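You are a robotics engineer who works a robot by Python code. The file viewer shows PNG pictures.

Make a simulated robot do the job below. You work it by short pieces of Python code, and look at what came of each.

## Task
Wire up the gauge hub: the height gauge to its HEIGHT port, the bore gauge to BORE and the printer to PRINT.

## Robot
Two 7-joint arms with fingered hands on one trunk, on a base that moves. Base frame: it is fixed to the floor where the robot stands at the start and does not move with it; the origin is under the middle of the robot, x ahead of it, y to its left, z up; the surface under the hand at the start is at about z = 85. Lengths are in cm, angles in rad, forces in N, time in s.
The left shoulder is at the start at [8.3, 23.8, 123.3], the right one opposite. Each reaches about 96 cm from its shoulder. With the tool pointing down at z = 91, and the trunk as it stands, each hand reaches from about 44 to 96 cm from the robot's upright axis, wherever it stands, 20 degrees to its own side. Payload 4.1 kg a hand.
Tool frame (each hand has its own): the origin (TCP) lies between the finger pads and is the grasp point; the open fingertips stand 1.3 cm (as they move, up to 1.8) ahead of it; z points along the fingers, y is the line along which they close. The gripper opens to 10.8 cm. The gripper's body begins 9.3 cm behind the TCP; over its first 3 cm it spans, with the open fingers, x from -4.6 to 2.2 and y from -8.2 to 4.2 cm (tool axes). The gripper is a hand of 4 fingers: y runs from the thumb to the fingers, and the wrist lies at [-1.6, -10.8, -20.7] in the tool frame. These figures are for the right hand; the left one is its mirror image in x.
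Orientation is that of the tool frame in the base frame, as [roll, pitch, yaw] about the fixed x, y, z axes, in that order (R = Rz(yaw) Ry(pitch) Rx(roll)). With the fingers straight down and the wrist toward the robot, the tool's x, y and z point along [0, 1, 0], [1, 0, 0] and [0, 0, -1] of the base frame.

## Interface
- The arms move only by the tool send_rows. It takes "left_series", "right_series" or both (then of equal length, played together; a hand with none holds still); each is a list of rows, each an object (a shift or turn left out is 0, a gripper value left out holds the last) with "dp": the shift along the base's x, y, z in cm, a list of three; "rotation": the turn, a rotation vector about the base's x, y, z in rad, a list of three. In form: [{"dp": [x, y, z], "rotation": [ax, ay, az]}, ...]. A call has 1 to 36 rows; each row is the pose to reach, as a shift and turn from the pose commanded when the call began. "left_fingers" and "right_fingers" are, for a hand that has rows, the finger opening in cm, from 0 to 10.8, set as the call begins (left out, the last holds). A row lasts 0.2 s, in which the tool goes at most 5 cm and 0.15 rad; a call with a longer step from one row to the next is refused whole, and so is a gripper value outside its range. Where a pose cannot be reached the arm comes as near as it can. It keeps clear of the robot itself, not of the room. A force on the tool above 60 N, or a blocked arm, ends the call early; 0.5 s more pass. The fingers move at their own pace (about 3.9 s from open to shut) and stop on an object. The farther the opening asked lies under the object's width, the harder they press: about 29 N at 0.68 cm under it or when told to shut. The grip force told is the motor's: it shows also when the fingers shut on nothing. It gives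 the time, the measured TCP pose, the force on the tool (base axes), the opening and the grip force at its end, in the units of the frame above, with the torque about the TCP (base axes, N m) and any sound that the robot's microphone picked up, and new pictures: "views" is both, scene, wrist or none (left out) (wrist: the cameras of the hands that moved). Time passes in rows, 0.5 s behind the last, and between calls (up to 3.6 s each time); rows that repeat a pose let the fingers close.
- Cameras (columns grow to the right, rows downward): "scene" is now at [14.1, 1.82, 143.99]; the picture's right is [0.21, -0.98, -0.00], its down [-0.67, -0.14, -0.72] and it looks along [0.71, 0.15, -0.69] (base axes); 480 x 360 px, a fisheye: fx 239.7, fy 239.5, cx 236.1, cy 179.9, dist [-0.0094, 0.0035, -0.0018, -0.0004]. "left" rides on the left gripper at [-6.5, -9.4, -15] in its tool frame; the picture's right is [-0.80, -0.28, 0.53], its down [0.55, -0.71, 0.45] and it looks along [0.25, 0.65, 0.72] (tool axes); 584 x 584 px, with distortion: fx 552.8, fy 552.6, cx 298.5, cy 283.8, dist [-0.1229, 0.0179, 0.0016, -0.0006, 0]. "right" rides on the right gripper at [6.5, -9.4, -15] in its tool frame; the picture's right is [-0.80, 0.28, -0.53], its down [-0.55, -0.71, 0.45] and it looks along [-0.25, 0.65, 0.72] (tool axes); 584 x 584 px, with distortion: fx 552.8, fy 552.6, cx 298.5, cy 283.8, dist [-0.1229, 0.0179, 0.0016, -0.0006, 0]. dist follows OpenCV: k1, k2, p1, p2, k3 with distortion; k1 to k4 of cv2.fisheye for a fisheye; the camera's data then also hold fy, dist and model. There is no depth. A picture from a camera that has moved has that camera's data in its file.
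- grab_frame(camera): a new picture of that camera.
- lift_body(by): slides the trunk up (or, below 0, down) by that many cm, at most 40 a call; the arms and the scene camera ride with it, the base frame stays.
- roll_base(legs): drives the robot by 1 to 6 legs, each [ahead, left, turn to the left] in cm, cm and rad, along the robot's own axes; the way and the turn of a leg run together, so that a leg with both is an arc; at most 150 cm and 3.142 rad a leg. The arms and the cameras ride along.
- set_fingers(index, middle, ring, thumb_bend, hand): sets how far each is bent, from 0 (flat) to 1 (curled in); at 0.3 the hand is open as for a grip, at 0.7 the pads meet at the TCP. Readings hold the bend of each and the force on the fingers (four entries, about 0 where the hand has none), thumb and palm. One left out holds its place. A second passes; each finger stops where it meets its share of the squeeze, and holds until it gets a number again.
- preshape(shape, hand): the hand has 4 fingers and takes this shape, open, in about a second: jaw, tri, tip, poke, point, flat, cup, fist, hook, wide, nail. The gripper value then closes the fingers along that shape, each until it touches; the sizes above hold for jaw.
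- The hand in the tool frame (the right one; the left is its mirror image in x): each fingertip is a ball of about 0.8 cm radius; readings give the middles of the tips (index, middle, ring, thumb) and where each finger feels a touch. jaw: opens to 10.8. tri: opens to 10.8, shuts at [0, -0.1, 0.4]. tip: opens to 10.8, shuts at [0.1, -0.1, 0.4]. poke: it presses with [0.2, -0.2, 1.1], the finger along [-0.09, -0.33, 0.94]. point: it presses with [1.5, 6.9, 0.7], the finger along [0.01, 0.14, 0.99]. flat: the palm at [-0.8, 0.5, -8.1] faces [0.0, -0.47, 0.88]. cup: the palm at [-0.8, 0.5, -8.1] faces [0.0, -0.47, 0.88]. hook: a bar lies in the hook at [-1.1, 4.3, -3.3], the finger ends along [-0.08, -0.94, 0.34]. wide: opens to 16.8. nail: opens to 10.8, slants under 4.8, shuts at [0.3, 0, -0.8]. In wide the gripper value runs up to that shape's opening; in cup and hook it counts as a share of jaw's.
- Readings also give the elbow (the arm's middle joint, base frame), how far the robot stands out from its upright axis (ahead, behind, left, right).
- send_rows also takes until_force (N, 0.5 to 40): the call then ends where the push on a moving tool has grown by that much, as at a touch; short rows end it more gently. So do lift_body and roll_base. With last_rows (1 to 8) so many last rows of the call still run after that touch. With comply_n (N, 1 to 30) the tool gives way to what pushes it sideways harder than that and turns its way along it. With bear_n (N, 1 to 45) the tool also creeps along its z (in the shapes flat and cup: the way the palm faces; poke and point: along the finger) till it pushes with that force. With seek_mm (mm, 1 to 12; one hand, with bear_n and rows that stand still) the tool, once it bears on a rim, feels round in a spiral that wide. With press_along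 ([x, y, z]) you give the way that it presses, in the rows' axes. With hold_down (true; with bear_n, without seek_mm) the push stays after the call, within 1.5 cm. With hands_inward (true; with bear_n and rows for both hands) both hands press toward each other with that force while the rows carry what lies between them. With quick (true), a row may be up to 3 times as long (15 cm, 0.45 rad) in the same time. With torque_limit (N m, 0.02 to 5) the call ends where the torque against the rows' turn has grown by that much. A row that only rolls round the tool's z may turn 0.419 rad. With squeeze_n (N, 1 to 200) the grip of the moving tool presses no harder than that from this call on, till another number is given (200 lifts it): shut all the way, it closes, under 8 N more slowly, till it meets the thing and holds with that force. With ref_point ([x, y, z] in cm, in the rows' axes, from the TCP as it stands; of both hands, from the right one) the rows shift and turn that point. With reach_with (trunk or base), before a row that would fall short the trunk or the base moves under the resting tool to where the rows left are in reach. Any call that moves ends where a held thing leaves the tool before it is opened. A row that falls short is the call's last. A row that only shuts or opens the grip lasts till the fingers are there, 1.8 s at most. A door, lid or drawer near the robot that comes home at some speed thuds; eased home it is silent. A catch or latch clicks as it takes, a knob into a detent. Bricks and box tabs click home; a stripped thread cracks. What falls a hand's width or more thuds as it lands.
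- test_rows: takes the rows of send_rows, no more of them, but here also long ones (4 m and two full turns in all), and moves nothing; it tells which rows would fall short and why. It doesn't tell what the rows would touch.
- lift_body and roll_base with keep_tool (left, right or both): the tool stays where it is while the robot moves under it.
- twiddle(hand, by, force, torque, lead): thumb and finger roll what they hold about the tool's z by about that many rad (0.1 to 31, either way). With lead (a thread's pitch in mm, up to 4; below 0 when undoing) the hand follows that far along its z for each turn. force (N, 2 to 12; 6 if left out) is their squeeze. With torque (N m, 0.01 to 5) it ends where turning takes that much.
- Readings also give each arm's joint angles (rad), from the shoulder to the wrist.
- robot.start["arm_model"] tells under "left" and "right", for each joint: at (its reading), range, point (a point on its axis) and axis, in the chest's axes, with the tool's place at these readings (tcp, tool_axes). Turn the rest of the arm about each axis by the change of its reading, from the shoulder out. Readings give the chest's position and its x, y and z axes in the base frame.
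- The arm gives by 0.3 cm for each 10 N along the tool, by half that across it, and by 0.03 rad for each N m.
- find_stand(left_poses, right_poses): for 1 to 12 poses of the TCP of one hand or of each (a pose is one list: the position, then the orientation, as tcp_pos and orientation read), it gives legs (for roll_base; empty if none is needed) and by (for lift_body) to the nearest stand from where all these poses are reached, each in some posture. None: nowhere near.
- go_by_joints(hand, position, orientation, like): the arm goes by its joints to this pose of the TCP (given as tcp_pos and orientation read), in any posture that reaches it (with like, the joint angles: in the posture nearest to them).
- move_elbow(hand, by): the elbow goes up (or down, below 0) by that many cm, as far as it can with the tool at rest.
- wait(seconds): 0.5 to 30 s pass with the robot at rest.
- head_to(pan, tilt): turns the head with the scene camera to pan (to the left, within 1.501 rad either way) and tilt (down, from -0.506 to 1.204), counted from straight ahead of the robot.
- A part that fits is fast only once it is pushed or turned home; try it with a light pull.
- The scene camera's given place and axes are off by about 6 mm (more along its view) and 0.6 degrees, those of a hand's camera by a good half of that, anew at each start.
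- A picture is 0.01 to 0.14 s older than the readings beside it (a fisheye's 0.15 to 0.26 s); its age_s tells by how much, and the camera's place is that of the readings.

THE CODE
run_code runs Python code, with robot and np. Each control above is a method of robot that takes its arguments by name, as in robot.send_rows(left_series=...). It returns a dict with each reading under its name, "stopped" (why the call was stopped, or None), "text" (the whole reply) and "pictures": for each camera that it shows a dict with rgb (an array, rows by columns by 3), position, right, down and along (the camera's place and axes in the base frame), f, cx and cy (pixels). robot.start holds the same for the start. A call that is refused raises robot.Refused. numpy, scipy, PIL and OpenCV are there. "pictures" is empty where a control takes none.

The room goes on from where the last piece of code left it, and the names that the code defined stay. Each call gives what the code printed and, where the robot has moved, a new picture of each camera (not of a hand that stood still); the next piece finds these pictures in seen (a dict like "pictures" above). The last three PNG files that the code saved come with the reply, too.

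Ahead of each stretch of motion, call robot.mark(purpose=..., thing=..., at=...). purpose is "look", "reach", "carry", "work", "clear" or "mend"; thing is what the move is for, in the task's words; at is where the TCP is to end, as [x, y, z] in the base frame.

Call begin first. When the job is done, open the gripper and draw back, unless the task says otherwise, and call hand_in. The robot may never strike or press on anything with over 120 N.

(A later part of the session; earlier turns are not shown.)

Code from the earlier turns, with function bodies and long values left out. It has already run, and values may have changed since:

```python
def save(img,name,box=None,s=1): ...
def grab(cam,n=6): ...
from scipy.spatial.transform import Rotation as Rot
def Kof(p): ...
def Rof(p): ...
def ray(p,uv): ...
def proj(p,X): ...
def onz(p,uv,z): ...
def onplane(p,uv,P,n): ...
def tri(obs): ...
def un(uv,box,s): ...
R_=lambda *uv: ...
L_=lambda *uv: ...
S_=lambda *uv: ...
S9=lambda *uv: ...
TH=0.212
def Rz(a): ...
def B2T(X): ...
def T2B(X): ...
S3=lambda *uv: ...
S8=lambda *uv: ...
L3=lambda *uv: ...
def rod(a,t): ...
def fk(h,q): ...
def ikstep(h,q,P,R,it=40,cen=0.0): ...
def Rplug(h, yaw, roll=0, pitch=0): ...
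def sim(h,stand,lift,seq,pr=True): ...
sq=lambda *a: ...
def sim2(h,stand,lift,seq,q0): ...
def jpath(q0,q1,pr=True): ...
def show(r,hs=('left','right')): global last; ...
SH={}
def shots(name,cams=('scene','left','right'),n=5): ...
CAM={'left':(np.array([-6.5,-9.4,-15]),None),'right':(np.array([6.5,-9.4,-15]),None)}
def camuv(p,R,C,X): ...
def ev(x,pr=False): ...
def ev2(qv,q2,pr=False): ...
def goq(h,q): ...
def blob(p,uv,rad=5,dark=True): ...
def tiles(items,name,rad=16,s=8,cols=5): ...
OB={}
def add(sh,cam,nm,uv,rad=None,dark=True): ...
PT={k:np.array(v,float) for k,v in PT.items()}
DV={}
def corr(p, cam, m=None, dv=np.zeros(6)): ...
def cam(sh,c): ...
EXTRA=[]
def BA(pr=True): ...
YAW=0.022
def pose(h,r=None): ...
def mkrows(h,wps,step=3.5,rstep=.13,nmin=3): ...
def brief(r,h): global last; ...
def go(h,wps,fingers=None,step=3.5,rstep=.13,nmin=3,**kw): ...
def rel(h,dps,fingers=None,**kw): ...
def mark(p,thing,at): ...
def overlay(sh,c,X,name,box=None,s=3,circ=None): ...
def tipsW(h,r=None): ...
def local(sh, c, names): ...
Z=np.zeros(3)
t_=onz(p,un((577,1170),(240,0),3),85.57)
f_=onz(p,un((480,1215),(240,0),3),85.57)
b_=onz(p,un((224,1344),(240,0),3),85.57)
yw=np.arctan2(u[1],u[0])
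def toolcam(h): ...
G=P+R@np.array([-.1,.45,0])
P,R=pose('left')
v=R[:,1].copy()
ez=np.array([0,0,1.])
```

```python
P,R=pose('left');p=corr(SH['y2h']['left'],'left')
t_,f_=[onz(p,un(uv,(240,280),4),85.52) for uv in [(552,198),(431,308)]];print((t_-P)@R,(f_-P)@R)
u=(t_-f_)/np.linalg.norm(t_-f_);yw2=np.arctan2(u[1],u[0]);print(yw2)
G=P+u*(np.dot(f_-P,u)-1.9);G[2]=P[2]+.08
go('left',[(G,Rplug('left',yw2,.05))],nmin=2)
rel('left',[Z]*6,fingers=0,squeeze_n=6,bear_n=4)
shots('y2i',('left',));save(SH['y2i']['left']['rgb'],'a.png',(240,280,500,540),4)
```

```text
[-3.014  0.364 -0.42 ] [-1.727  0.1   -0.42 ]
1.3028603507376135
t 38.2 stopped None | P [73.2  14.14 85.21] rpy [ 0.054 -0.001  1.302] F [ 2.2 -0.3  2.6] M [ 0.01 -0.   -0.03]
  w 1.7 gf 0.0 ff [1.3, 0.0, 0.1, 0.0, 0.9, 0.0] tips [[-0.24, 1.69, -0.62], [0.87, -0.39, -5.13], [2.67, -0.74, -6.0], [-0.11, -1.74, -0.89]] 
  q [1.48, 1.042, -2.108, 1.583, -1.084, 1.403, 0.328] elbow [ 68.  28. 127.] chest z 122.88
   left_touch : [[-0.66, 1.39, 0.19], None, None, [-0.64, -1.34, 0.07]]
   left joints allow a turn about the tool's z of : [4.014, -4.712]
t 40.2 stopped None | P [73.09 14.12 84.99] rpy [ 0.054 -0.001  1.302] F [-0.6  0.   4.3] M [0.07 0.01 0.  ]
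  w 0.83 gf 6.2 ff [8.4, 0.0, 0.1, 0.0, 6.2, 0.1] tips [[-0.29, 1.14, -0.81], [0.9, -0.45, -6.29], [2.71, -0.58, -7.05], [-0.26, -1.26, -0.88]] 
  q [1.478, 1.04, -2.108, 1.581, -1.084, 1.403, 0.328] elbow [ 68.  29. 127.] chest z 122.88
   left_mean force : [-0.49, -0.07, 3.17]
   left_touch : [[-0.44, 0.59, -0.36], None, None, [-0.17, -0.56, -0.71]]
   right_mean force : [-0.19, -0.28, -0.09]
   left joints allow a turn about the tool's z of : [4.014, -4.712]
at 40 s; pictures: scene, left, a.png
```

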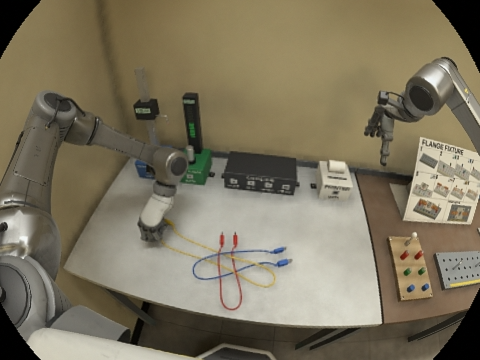

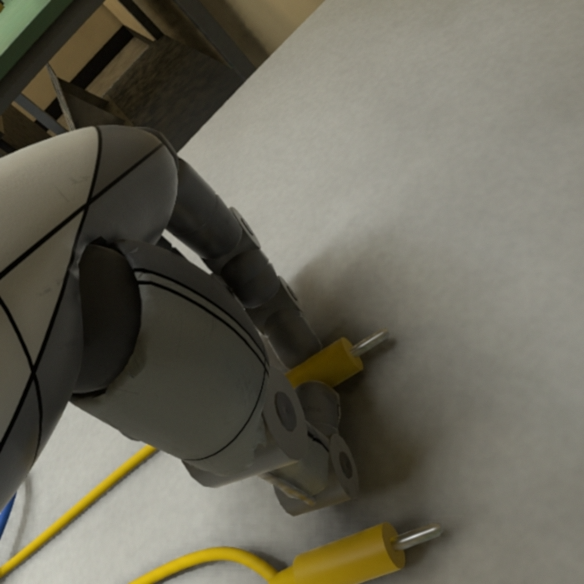

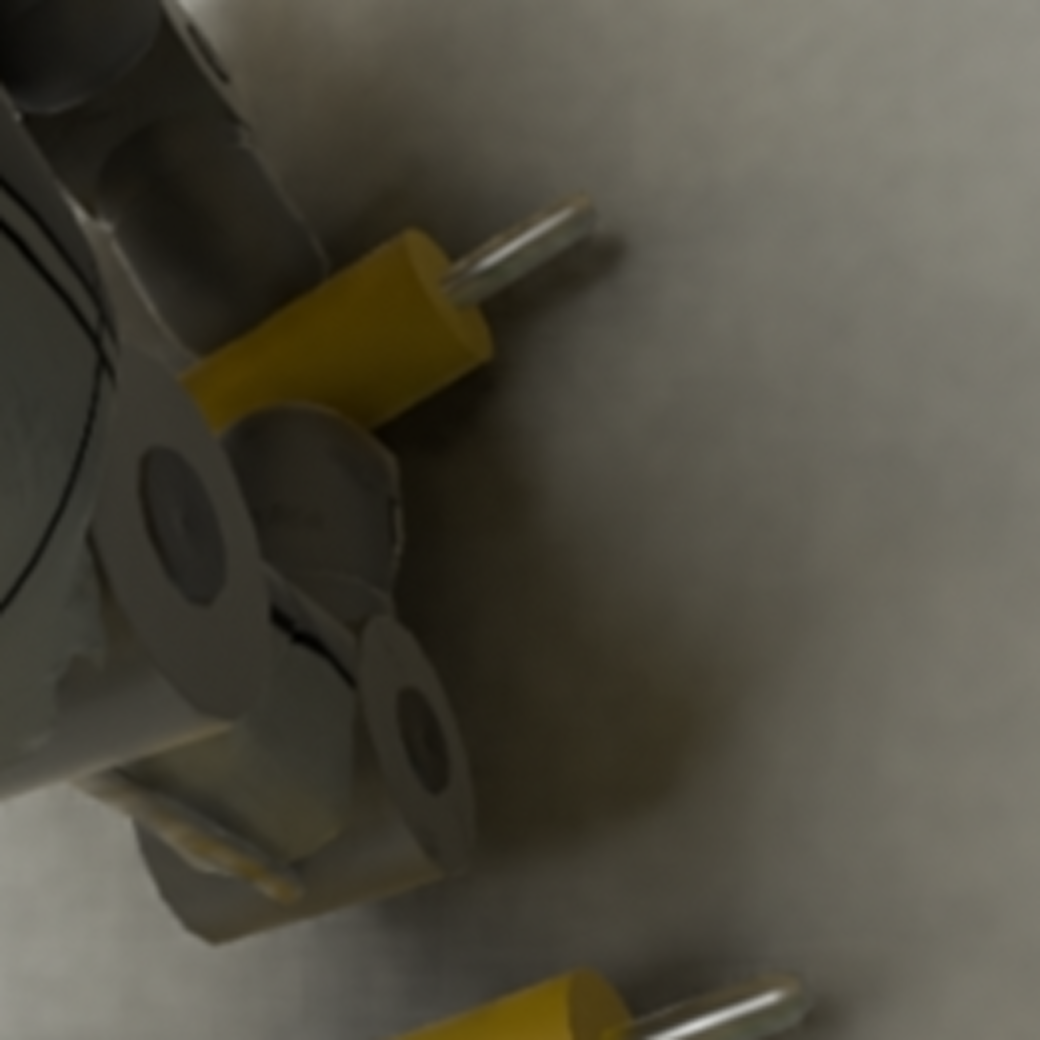

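```python
P,R=pose('left');p=corr(SH['y2i']['left'],'left')
t_,f_=[onz(p,un(uv,(240,280),4),85.52) for uv in [(596,208),(452,293)]];print((t_-P)@R,(f_-P)@R)
mark('carry','height gauge cable plug',[91.5,26.2,88.5])
rel('left',[ez*.4,ez*1.1,ez*1.9,ez*2.7])
shots('y2j',('left',));save(SH['y2j']['left']['rgb'],'a.png',(240,280,500,540),4)
```

```text
[-3.271 -0.052 -0.53 ] [-1.913 -0.001 -0.529]
t 41.4 stopped None | P [73.27 14.12 87.57] rpy [ 0.05  -0.001  1.301] F [-0.3 -0.   0. ] M [ 0.02 -0.    0.  ]
  w 0.67 gf 6.2 ff [4.4, 0.0, 0.0, 0.1, 4.4, 0.0] tips [[-0.29, 1.04, -0.74], [0.87, -0.33, -6.33], [2.76, -0.49, -7.13], [-0.26, -1.26, -0.88]] 
  q [1.518, 1.075, -2.098, 1.614, -1.075, 1.44, 0.335] elbow [ 67.  29. 129.] chest z 122.87
   left_touch : [[-0.27, 0.5, -0.69], None, None, [-0.19, -0.65, -0.74]]
   left joints allow a turn about the tool's z of : [3.491, -4.712]
at 41 s; pictures: scene, left, a.png
```

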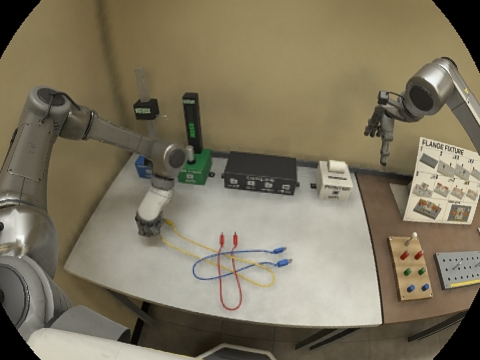

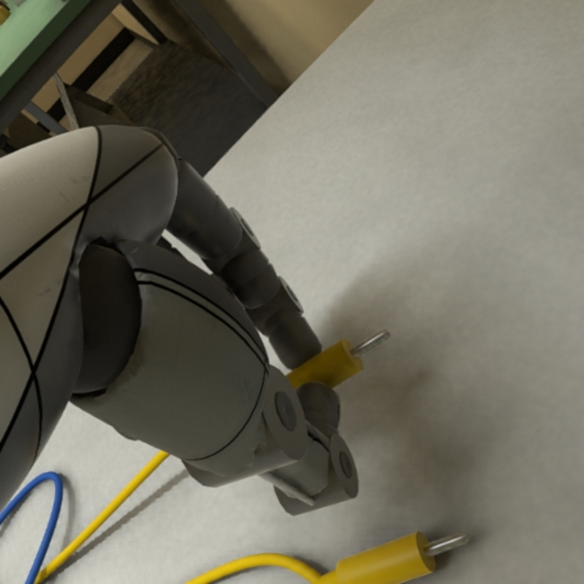

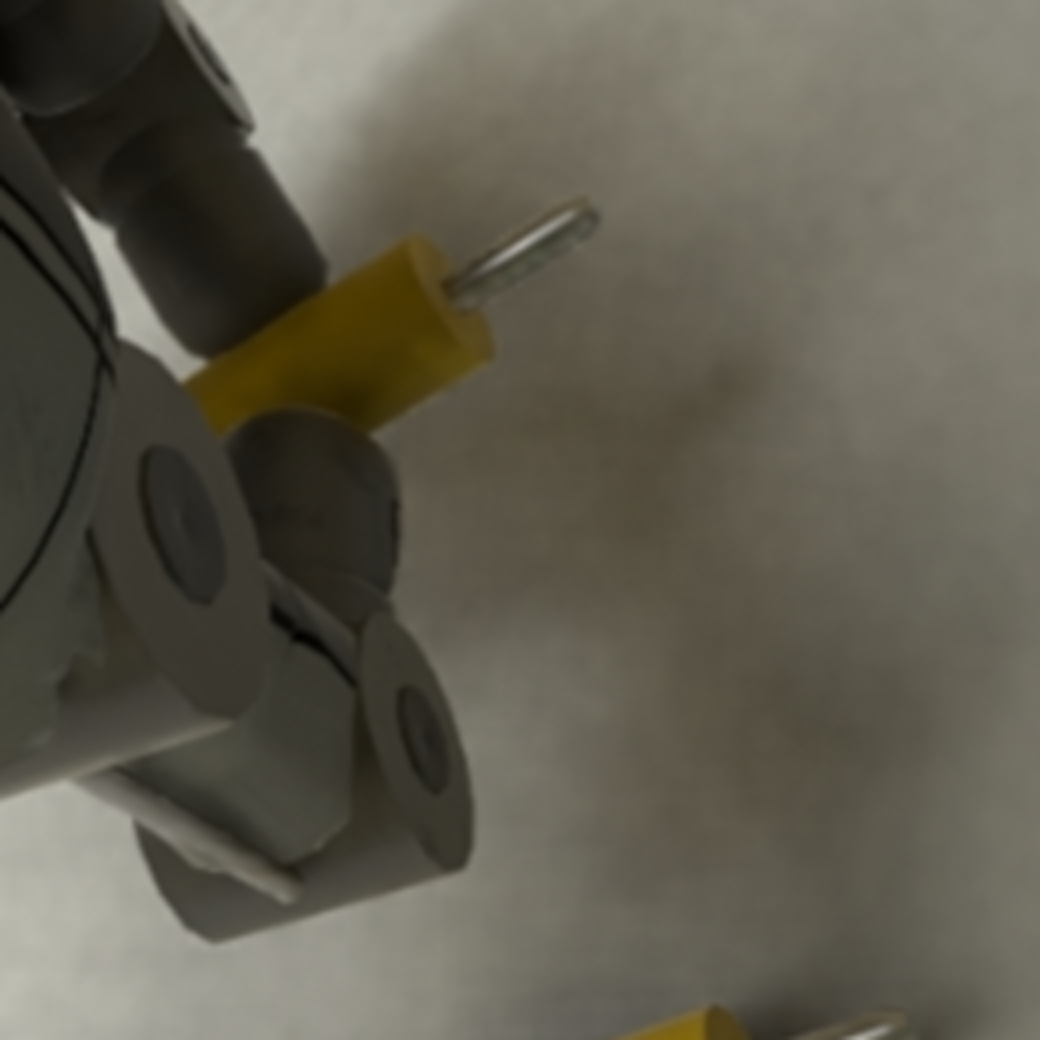

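```python
go('left',[([82,16,92.5],Rplug('left',YAW,.0,0))],step=1.5,rstep=.11,squeeze_n=14)
shots('hg0',('left','scene'))
overlay('hg0','left',[PT['HG']],'a.png',(384,0,584,200),5)
save(SH['hg0']['left']['rgb'],'b.png',(240,280,500,540),4)
```

```text
t 44.7 stopped None | P [81.99 15.8  92.7 ] rpy [0.002 0.001 0.021] F [-0.1 -1.   0.9] M [-0.03 -0.03  0.  ]
  w 0.59 gf 14.3 ff [11.8, 0.1, 0.0, 0.1, 11.8, 0.0] tips [[-0.3, 1.0, -0.74], [0.87, -0.23, -6.25], [2.75, -0.41, -7.13], [-0.27, -1.14, -0.89]] 
  q [1.744, 1.051, -2.126, 1.785, -1.695, 1.435, -0.478] elbow [ 68.  26. 136.] chest z 122.89
   left_touch : [[-0.3, 0.57, -0.57], None, None, [-0.03, -0.56, -0.56]]
   left joints allow a turn about the tool's z of : [1.92, -4.014]
at 45 s; pictures: scene, left, a.png, b.png
```

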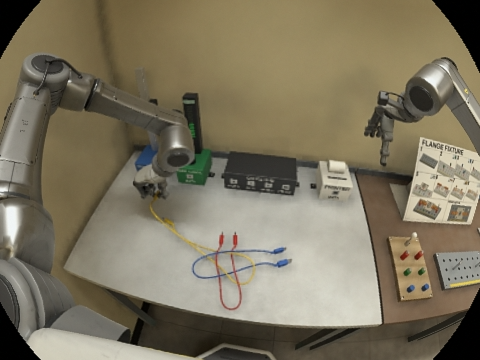

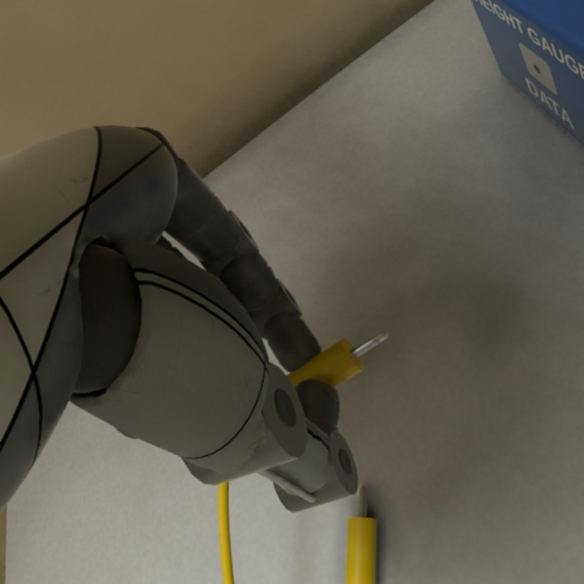

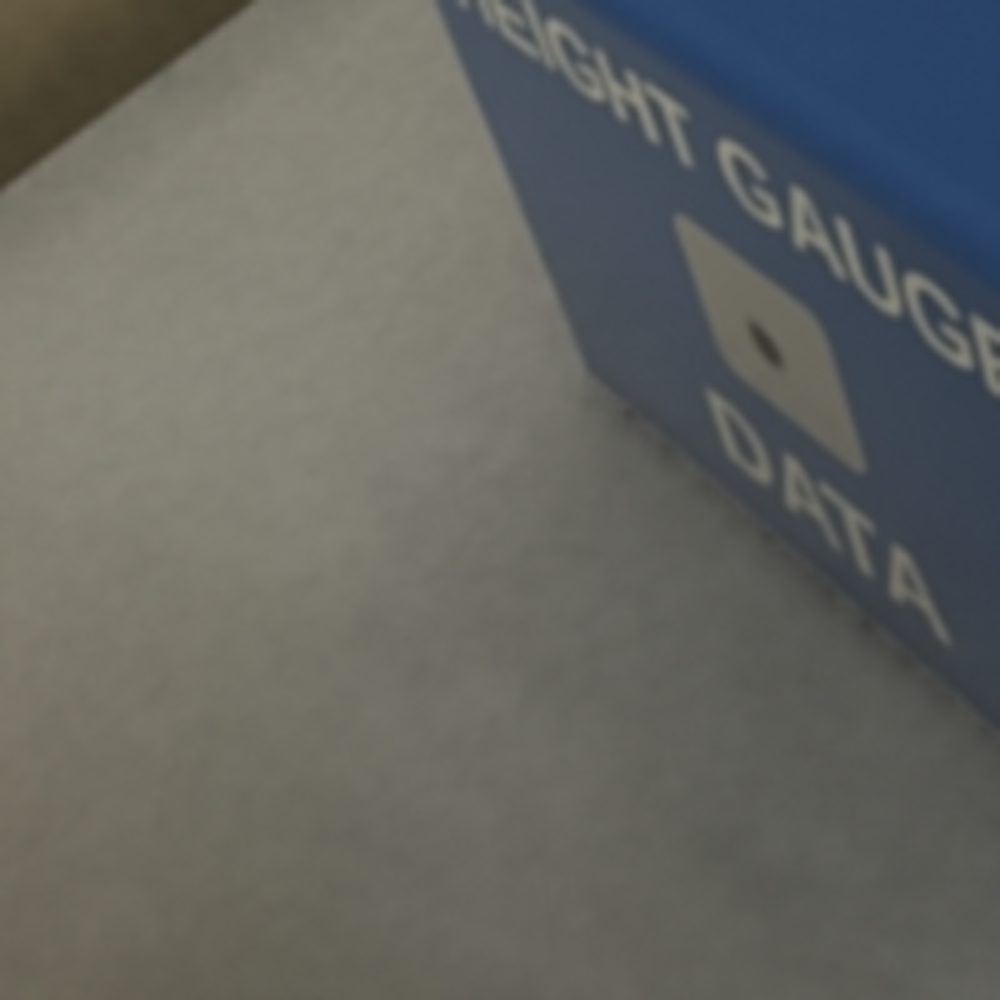

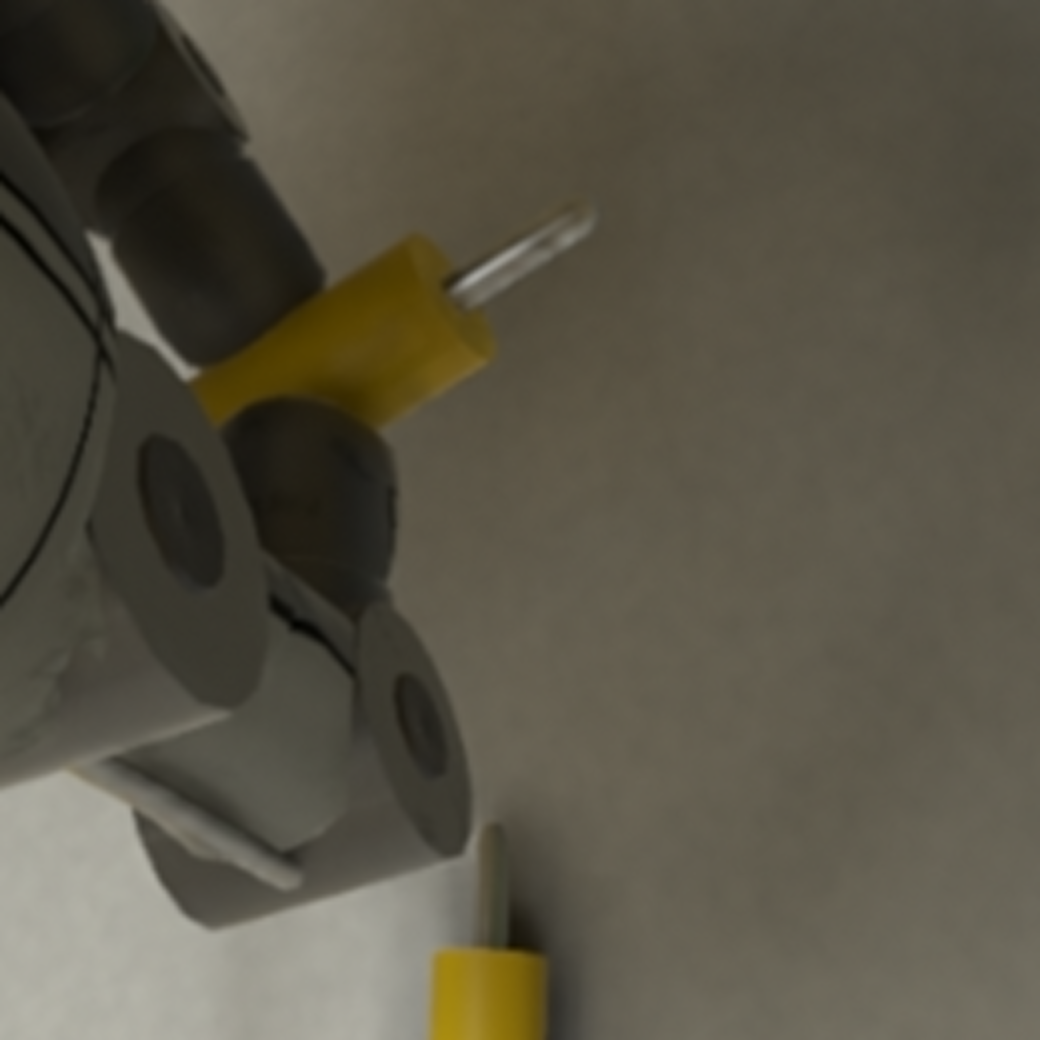

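```python
print(proj(cam('hg0','left'),PT['HG']),un((765,343),(384,0),5))
add('hg0','left','HG',un((765,343),(384,0),5),6);print(OB[('hg0','left','HG')])
EXTRA[0]=lambda m,pt:(pt['y2c'][2]-85.53)/.05
BA(False);p=cam('hg0','left');print(DV[('hg0','left')])
for uv in [(592,376),(800,558),(998,735)]:print(onz(p,un(uv,(384,0),5),84.97))
tc=toolcam('left')
for sh,uvs in [('y2i',[(596,208),(452,293)]),('hg0',[(596,210),(456,294)])]:
    for z in [-.53,-.6]:print([onz(tc,un(uv,(240,280),4),z) for uv in uvs])
for k in SH:
    P,R=pose('left',SH[k]['r']);print(k,(B2T(SH[k]['left']['position'])-P)@R)
```

```text
[[532.548  73.739]] (536.6, 68.2)
[536.737  68.691]
chi2 76.36275295774622 dof 139
scene [-0.23   0.213 -0.694] [-5.403 -1.69  -6.472] sd [0.27 0.27 0.21]
left [-0.17   0.219  0.242] [-4.528 -1.843  3.413] sd [0.08 0.09 0.1 ]
right [ 0.02   0.084 -0.356] [ 0.341 -5.159  6.608] sd [0.19 0.18 0.18]
AUX [ 96.79 -10.96  88.89] [0.11 0.09 0.11]
Ac [ 70.8  -23.42  86.15] [0.26 0.15 0.37]
BG [96.4  10.16 88.89] [0.13 0.06 0.13]
BORE [96.68 -5.15 88.89] [0.11 0.07 0.11]
Bc [ 74.61 -22.01  86.13] [0.29 0.14 0.38]
HEIGHT [ 96.9  -16.75  88.89] [0.12 0.1  0.11]
HG [96.22 26.25 88.86] [0.12 0.12 0.12]
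PR [ 97.44 -39.82  88.87] [0.15 0.15 0.13]
PRINT [ 97.03 -22.53  88.89] [0.13 0.12 0.11]
r1c [75.88 -5.64 85.52] [0.12 0.1  0.07]
r2c [76.57 -9.47 85.52] [0.12 0.1  0.07]
y1c [78.7  12.11 85.52] [0.04 0.04 0.05]
y1t [79.71 14.67 85.55] [0.04 0.04 0.06]
y2c [75.05 13.52 85.52] [0.04 0.04 0.05]
y2t [76.08 16.09 85.54] [0.04 0.04 0.06]
[-0.027 -0.017 -0.024 -0.     0.     0.   ]
[96.258 31.536 84.97 ]
[96.326 27.409 84.97 ]
[96.389 24.052 84.97 ]
[array([-3.318, -0.25 , -0.53 ]), array([-1.99 , -0.201, -0.53 ])]
[array([-3.332, -0.294, -0.6  ]), array([-2.011, -0.246, -0.6  ])]
[array([-3.311, -0.265, -0.53 ]), array([-2.017, -0.228, -0.53 ])]
[array([-3.325, -0.31 , -0.6  ]), array([-2.037, -0.273, -0.6  ])]
start [ -6.453  -9.286 -15.273]
s1 [ -6.606  -9.218 -15.155]
via [ -6.541  -9.225 -14.948]
pre0 [ -6.511  -9.471 -15.178]
pre1 [ -6.593  -9.588 -15.259]
y2a [ -6.533  -9.53  -15.232]
y2b [ -6.594  -9.499 -15.2  ]
y2c [ -6.492  -9.546 -15.098]
y2d [ -6.326  -9.482 -15.173]
y2e [ -6.426  -9.29  -15.192]
hg0 [ -6.788  -9.346 -15.112]
y2f [ -6.459  -9.432 -15.136]
y2g [ -6.732  -9.614 -14.968]
y2h [ -6.539  -9.321 -15.136]
y2i [ -6.54   -9.431 -15.241]
y2j [ -6.646  -9.573 -15.137]
at 45 s; pictures: none, as the robot has not moved
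```

```python
CAM['left']=(np.array([-6.54,-9.43,-15.14]),Rot.from_matrix([Rot.from_euler('xyz',SH[k]['r']['left_orientation']).as_matrix().T@Rof(SH[k]['left']) for k in SH]).mean().as_matrix())
def pose0(h,r=None):
    r=r or last
    return B2T(r[h+'_tcp_pos']),Rz(-TH)@Rot.from_euler('xyz',r[h+'_orientation']).as_matrix()
PC={}
def pose(h,r=None):
    r=r or last;P,R=pose0(h,r);key=(h,id(r))
    if key not in PC and r is last: PC[key]=robot.grab_frame(camera=h)['pictures'][h]['position']
    if key in PC: P=(P+B2T(PC[key])-R@CAM[h][0])/2
    return P,R
NN=np.array([np.cos(YAW),np.sin(YAW),0]);TT=np.array([-np.sin(YAW),np.cos(YAW),0])
TIP=np.array([-3.33,-.17,-.5]);Rg=Rplug('left',YAW+.02)
port=np.array([96.27,26.26,88.88])
def tiperr(h='left'):
    P,R=pose(h);e=P+R@TIP-port;print('tip rel. port (in, left, up):',np.array([e@NN,e@TT,e[2]]).round(2));return e
Pg=port-.7*NN-Rg@TIP
go('left',[(Pg-3*NN+[0,-1,.6],Rg),(Pg,Rg)],step=1.8)
tiperr();shots('hg1',('left','scene'))
overlay('hg1','left',[port],'a.png',(300,220,584,500),4)
```

```text
t 47.5 stopped None | P [91.99 26.38 88.29] rpy [0.002 0.004 0.05 ] F [-0.2 -0.1 -1.3] M [0.01 0.01 0.01]
  w 0.59 gf 14.2 ff [11.5, 0.1, 0.0, 0.1, 11.9, 0.0] tips [[-0.3, 1.0, -0.74], [0.87, -0.23, -6.25], [2.75, -0.41, -7.13], [-0.27, -1.14, -0.89]] 
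  q [1.59, 1.037, -2.131, 1.312, -1.681, 1.286, -0.853] elbow [ 68.  27. 131.] chest z 122.91
   left_touch : [[-0.22, 0.54, -0.68], None, None, [-0.15, -0.66, -0.69]]
   left joints allow a turn about the tool's z of : [1.571, -4.538]
tip rel. port (in, left, up): [-0.94  0.13 -0.11]
at 48 s; pictures: scene, left, a.png
```

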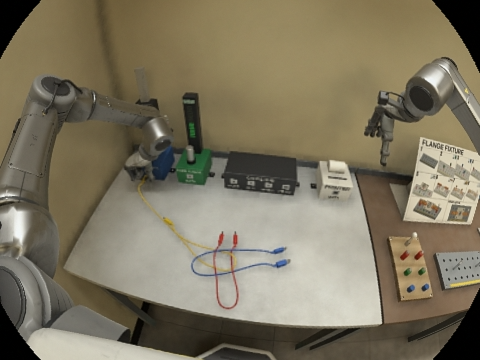

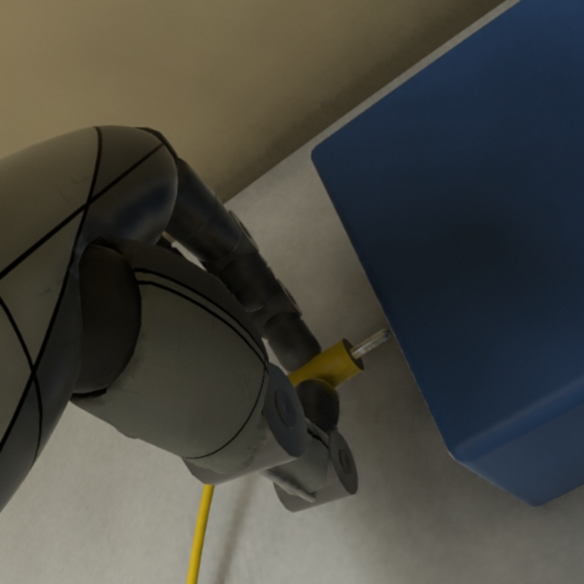

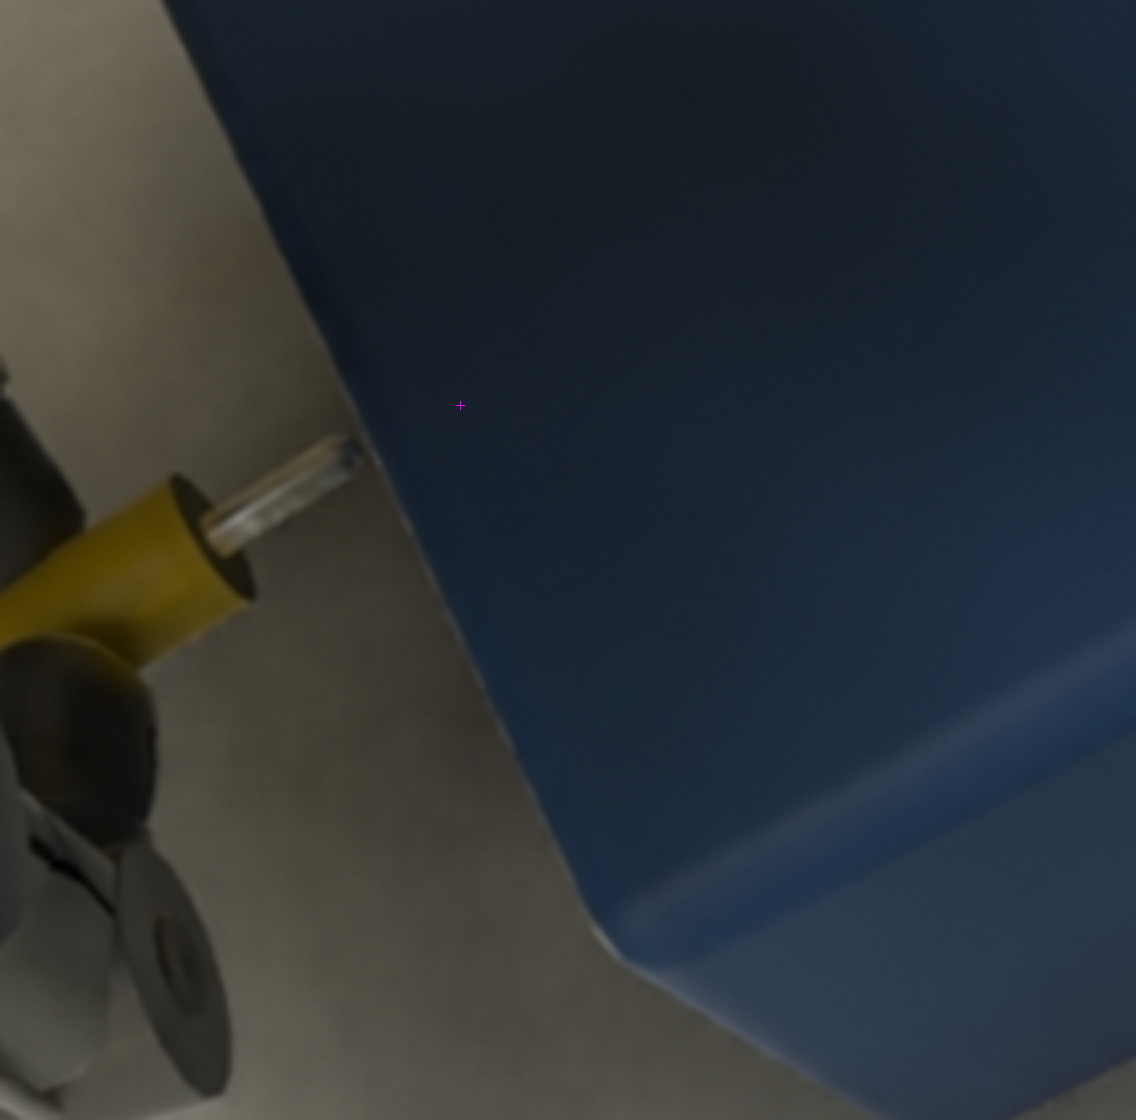

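```python
p=cam('hg1','left');print([onz(p,uv,84.97) for uv in [(535,505),(583,484)]])
mark('work','height gauge DATA port',port+1.3*NN-Rg@TIP)
c=-.13*TT+.11*ez
rel('left',[c+NN*x for x in [.25,.5,.7,.85,1.0,1.15,1.3,1.45,1.6,1.75,1.9,2.05,2.2,2.35]],until_force=3.5,squeeze_n=20)
tiperr();shots('hg2',('left',));overlay('hg2','left',[port],'a.png',(260,240,500,480),4)
```

```text
[array([96.509, 20.857, 84.97 ]), array([98.061, 20.814, 84.97 ])]
t 49.9 stopped stopped in row 8 (left hand): the force on the tool changed by as much as was asked; the commanded pose now lies on the row's line, as far along as the tool got | P [93.37 26.31 88.4 ] rpy [0.002 0.002 0.05 ] F [ 1.  -0.   0.2] M [ 0.02 -0.01  0.03]
  w 0.59 gf 19.8 ff [17.5, 0.0, 0.0, 0.0, 19.7, 0.0] tips [[-0.36, 0.93, -0.74], [0.87, -0.23, -6.25], [2.75, -0.41, -7.13], [-0.27, -1.14, -0.89]] 
  q [1.583, 1.016, -2.119, 1.262, -1.67, 1.288, -0.885] elbow [ 69.  26. 131.] chest z 122.91
   left_touch : [[-0.31, 0.54, -0.65], None, None, [-0.12, -0.52, -0.52]]
   left joints allow a turn about the tool's z of : [1.571, -1.571]
   stopped in row 8 (left hand) : the force on the tool changed by as much as was asked; the commanded pose now lies on the row's line, as far along as the tool got
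tip rel. port (in, left, up): [0.44 0.03 0.02]
at 50 s; pictures: scene, left, a.png
```

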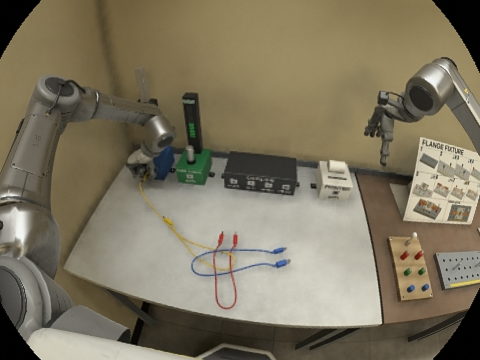

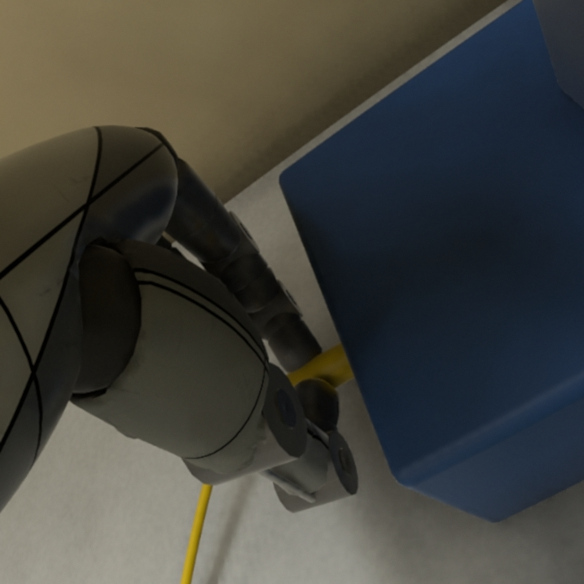

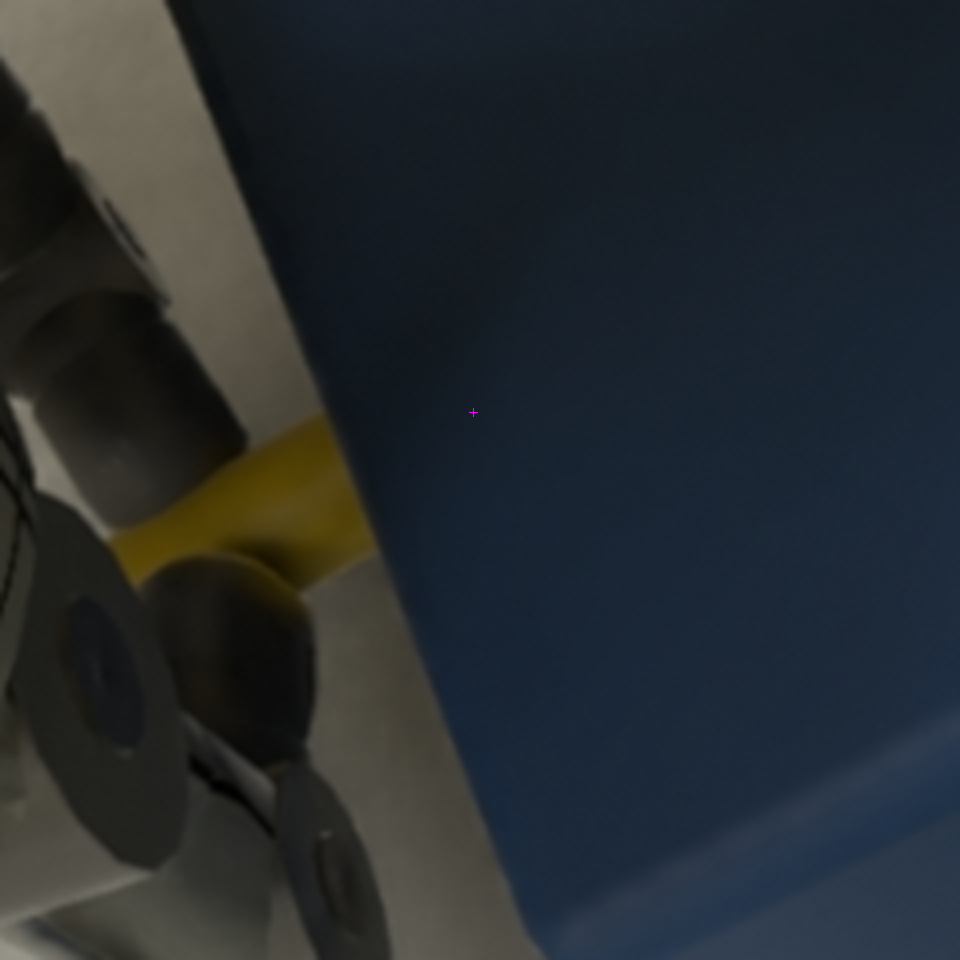

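```python
rel('left',[NN*x for x in np.arange(.12,1.5,.12)],until_force=12)
tiperr();shots('hg3',('left','scene'));overlay('hg3','left',[port],'a.png',(240,240,480,520),4)
save(SH['hg3']['scene']['rgb'],'b.png',(110,130,190,210),10)
```

```text
t 51.9 stopped stopped in row 8 (left hand): the force on the tool changed by as much as was asked; the commanded pose now lies on the row's line, as far along as the tool got | P [93.59 26.28 88.42] rpy [0.005 0.001 0.047] F [-4.4 -0.5  1.6] M [-0.02 -0.1  -0.01]
  w 0.6 gf 19.9 ff [17.7, 0.0, 0.0, 0.0, 19.9, 0.1] tips [[-0.36, 0.93, -0.74], [0.87, -0.23, -6.25], [2.75, -0.41, -7.13], [-0.27, -1.14, -0.89]] 
  q [1.576, 1.009, -2.115, 1.243, -1.667, 1.288, -0.894] elbow [ 69.  26. 130.] chest z 122.85
   left_touch : [[-0.35, 0.51, -0.6], None, None, [-0.04, -0.61, -0.61]]
   left joints allow a turn about the tool's z of : [1.571, -1.396]
   stopped in row 8 (left hand) : the force on the tool changed by as much as was asked; the commanded pose now lies on the row's line, as far along as the tool got
tip rel. port (in, left, up): [ 0.65 -0.01  0.03]
at 52 s; pictures: scene, a.png, b.png
```

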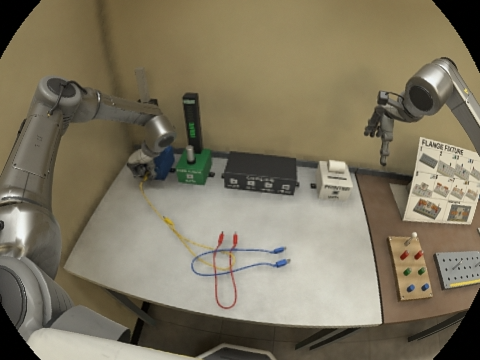

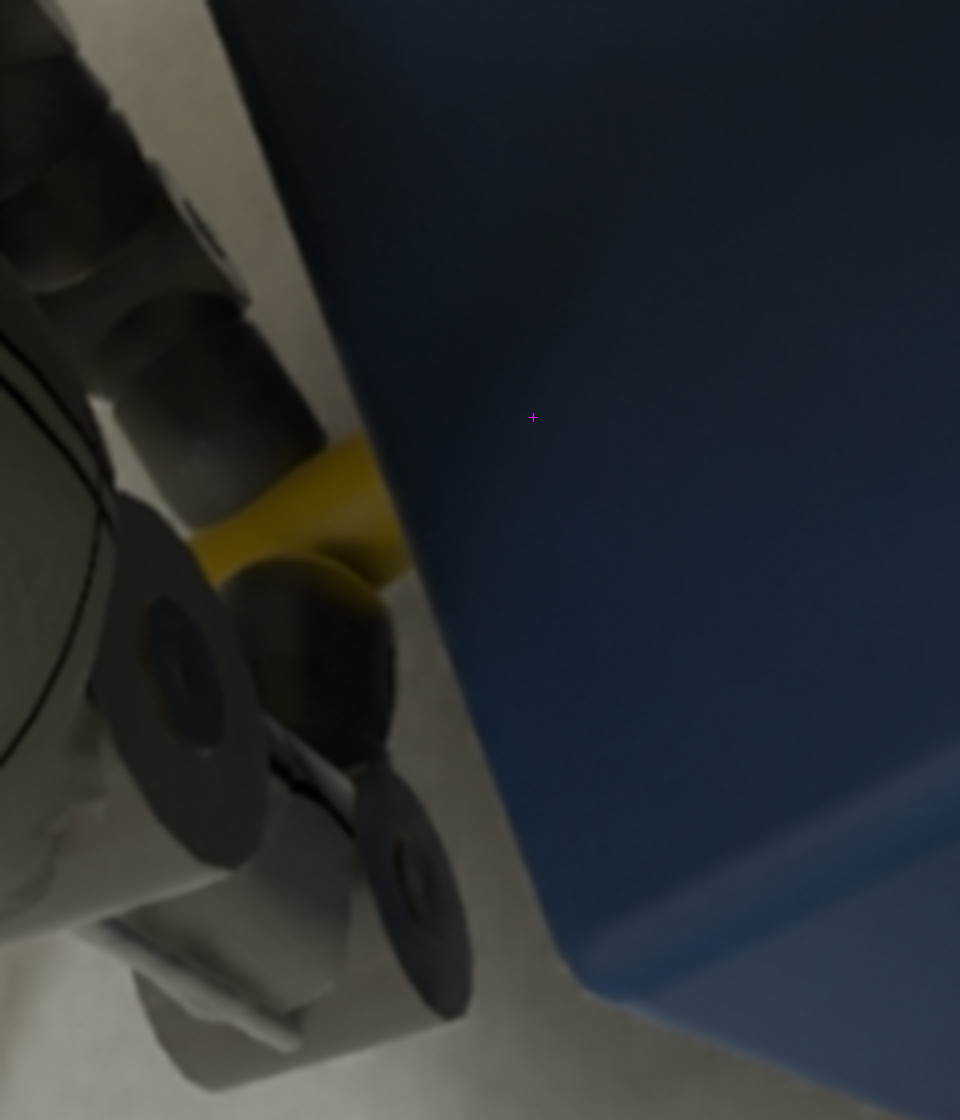

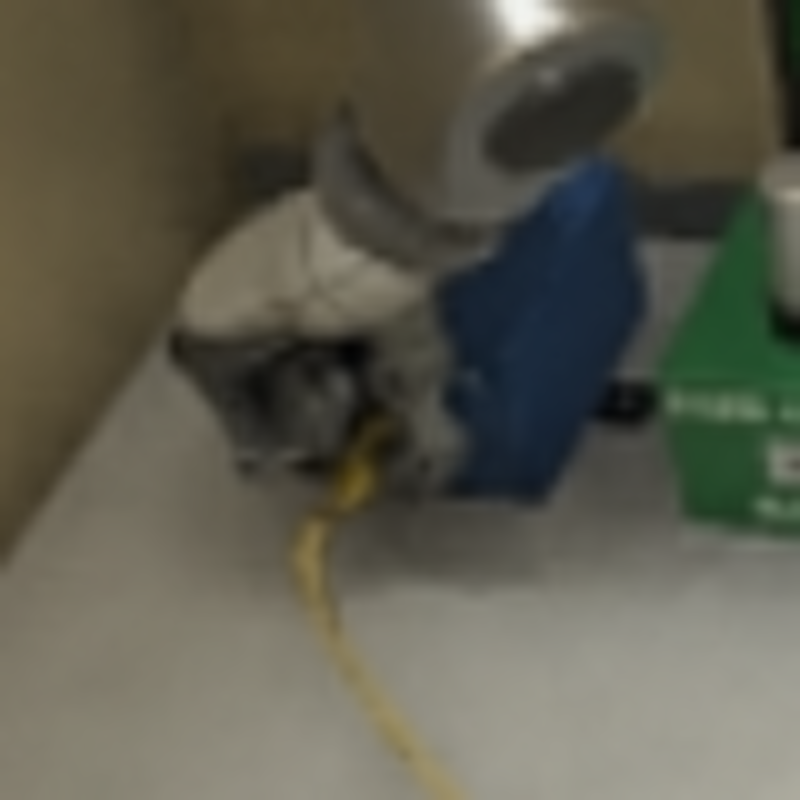

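```python
rel('left',[NN*.15,NN*.3]+[NN*.3]*8,bear_n=18,press_along=T2B(NN).tolist(),squeeze_n=27)
tiperr();shots('hg4',('left','scene'));overlay('hg4','left',[port],'a.png',(240,240,480,520),4)
```

```text
t 54.4 stopped None | P [94.1  26.31 88.49] rpy [0.005 0.003 0.049] F [-12.4   0.1   4.5] M [-0.04 -0.12  0.03]
  w 0.56 gf 26.9 ff [23.7, 0.0, 0.0, 0.0, 25.8, 0.1] tips [[-0.36, 0.93, -0.74], [0.87, -0.23, -6.25], [2.75, -0.41, -7.13], [-0.27, -1.14, -0.89]] 
  q [1.569, 0.995, -2.108, 1.208, -1.658, 1.292, -0.915] elbow [ 69.  26. 130.] chest z 122.89
   left_mean force : [-14.1, -3.86, 4.02]
   left_touch : [[-0.3, 0.48, -0.72], None, None, [-0.15, -0.6, -0.6]]
   right_mean force : [-0.08, 0.16, 0.02]
   left joints allow a turn about the tool's z of : [1.396, -1.222]
tip rel. port (in, left, up): [1.17 0.02 0.1 ]
at 54 s; pictures: scene, left, a.png
```

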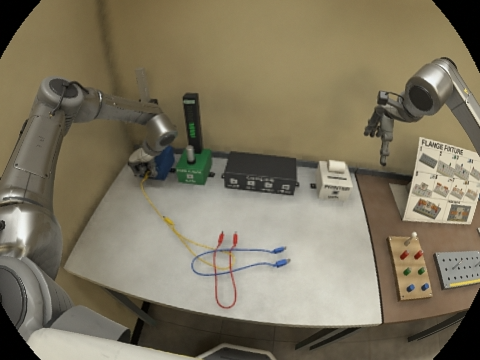

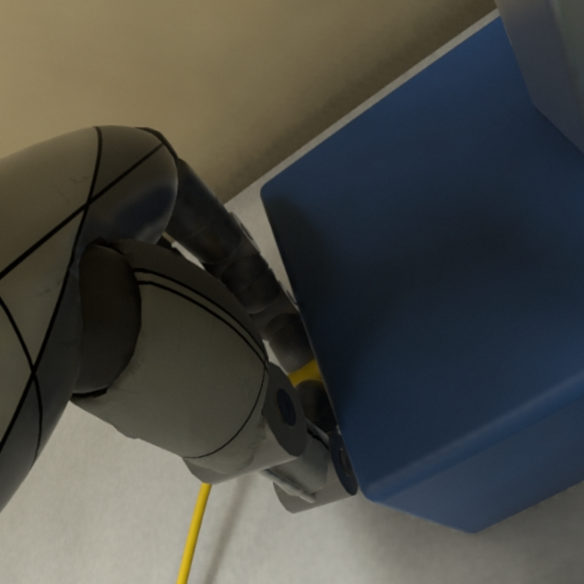

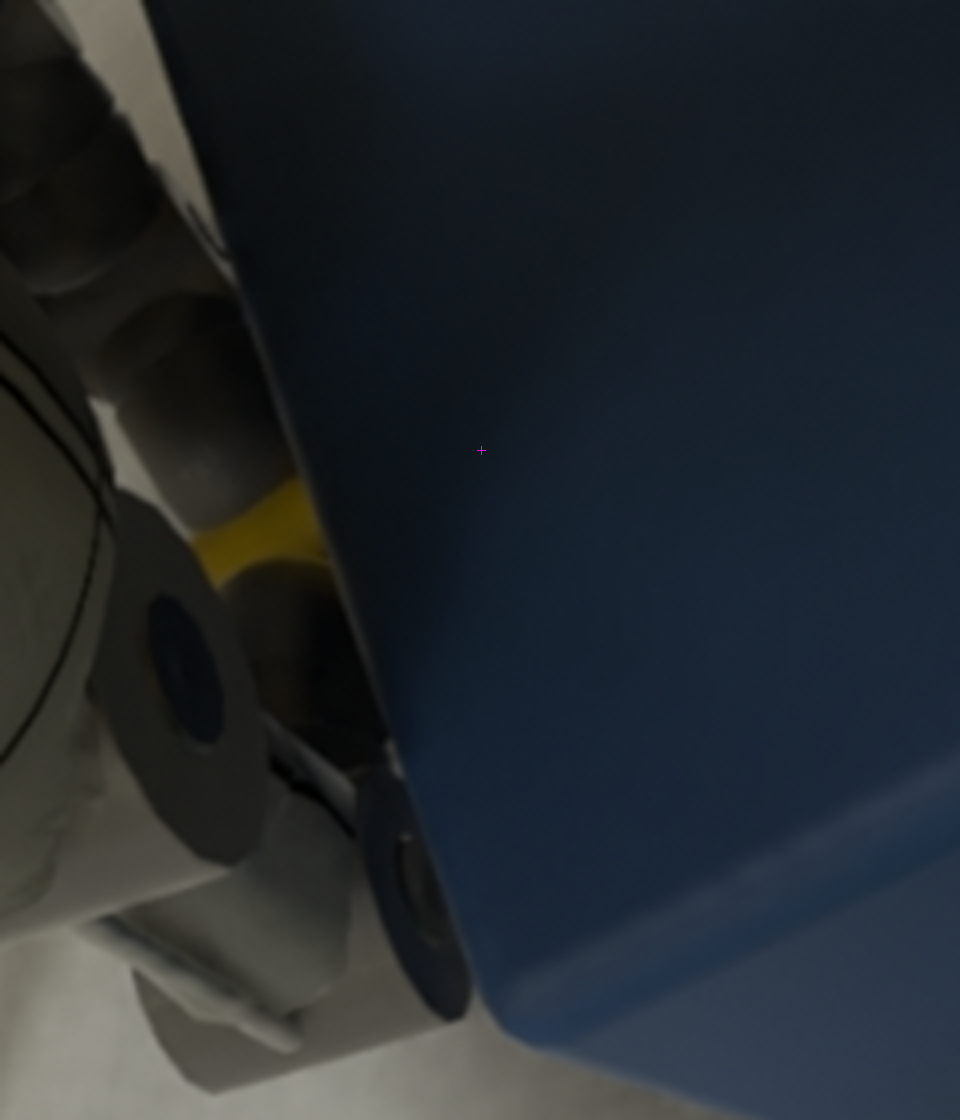

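```python
rel('left',[NN*.1+ez*.06,NN*.2+ez*.12]+[NN*.2+ez*.12]*7,bear_n=21,press_along=T2B(NN).tolist())
tiperr();shots('hg5',('left','scene'));overlay('hg5','left',[port],'a.png',(240,240,480,520),4)
```

```text
t 56.7 stopped None | P [94.3  26.31 88.52] rpy [0.005 0.007 0.05 ] F [-20.1  -1.9   3.4] M [-0.03 -0.14 -0.01]
  w 0.5 gf 27.1 ff [20.8, 0.0, 0.1, 0.0, 24.8, 0.0] tips [[-0.36, 0.93, -0.74], [0.87, -0.23, -6.25], [2.75, -0.41, -7.13], [-0.27, -1.14, -0.89]] 
  q [1.566, 0.988, -2.105, 1.19, -1.653, 1.295, -0.929] elbow [ 70.  26. 130.] chest z 123.04
   left_mean force : [-18.8, -5.82, 3.34]
   left_touch : [[-0.27, 0.52, -0.63], None, None, [-0.02, -0.62, -0.66]]
   right_mean force : [-0.09, -0.1, -0.04]
   left joints allow a turn about the tool's z of : [1.396, -1.222]
   heard : snap
tip rel. port (in, left, up): [1.37 0.01 0.12]
at 57 s; pictures: scene, a.png
```

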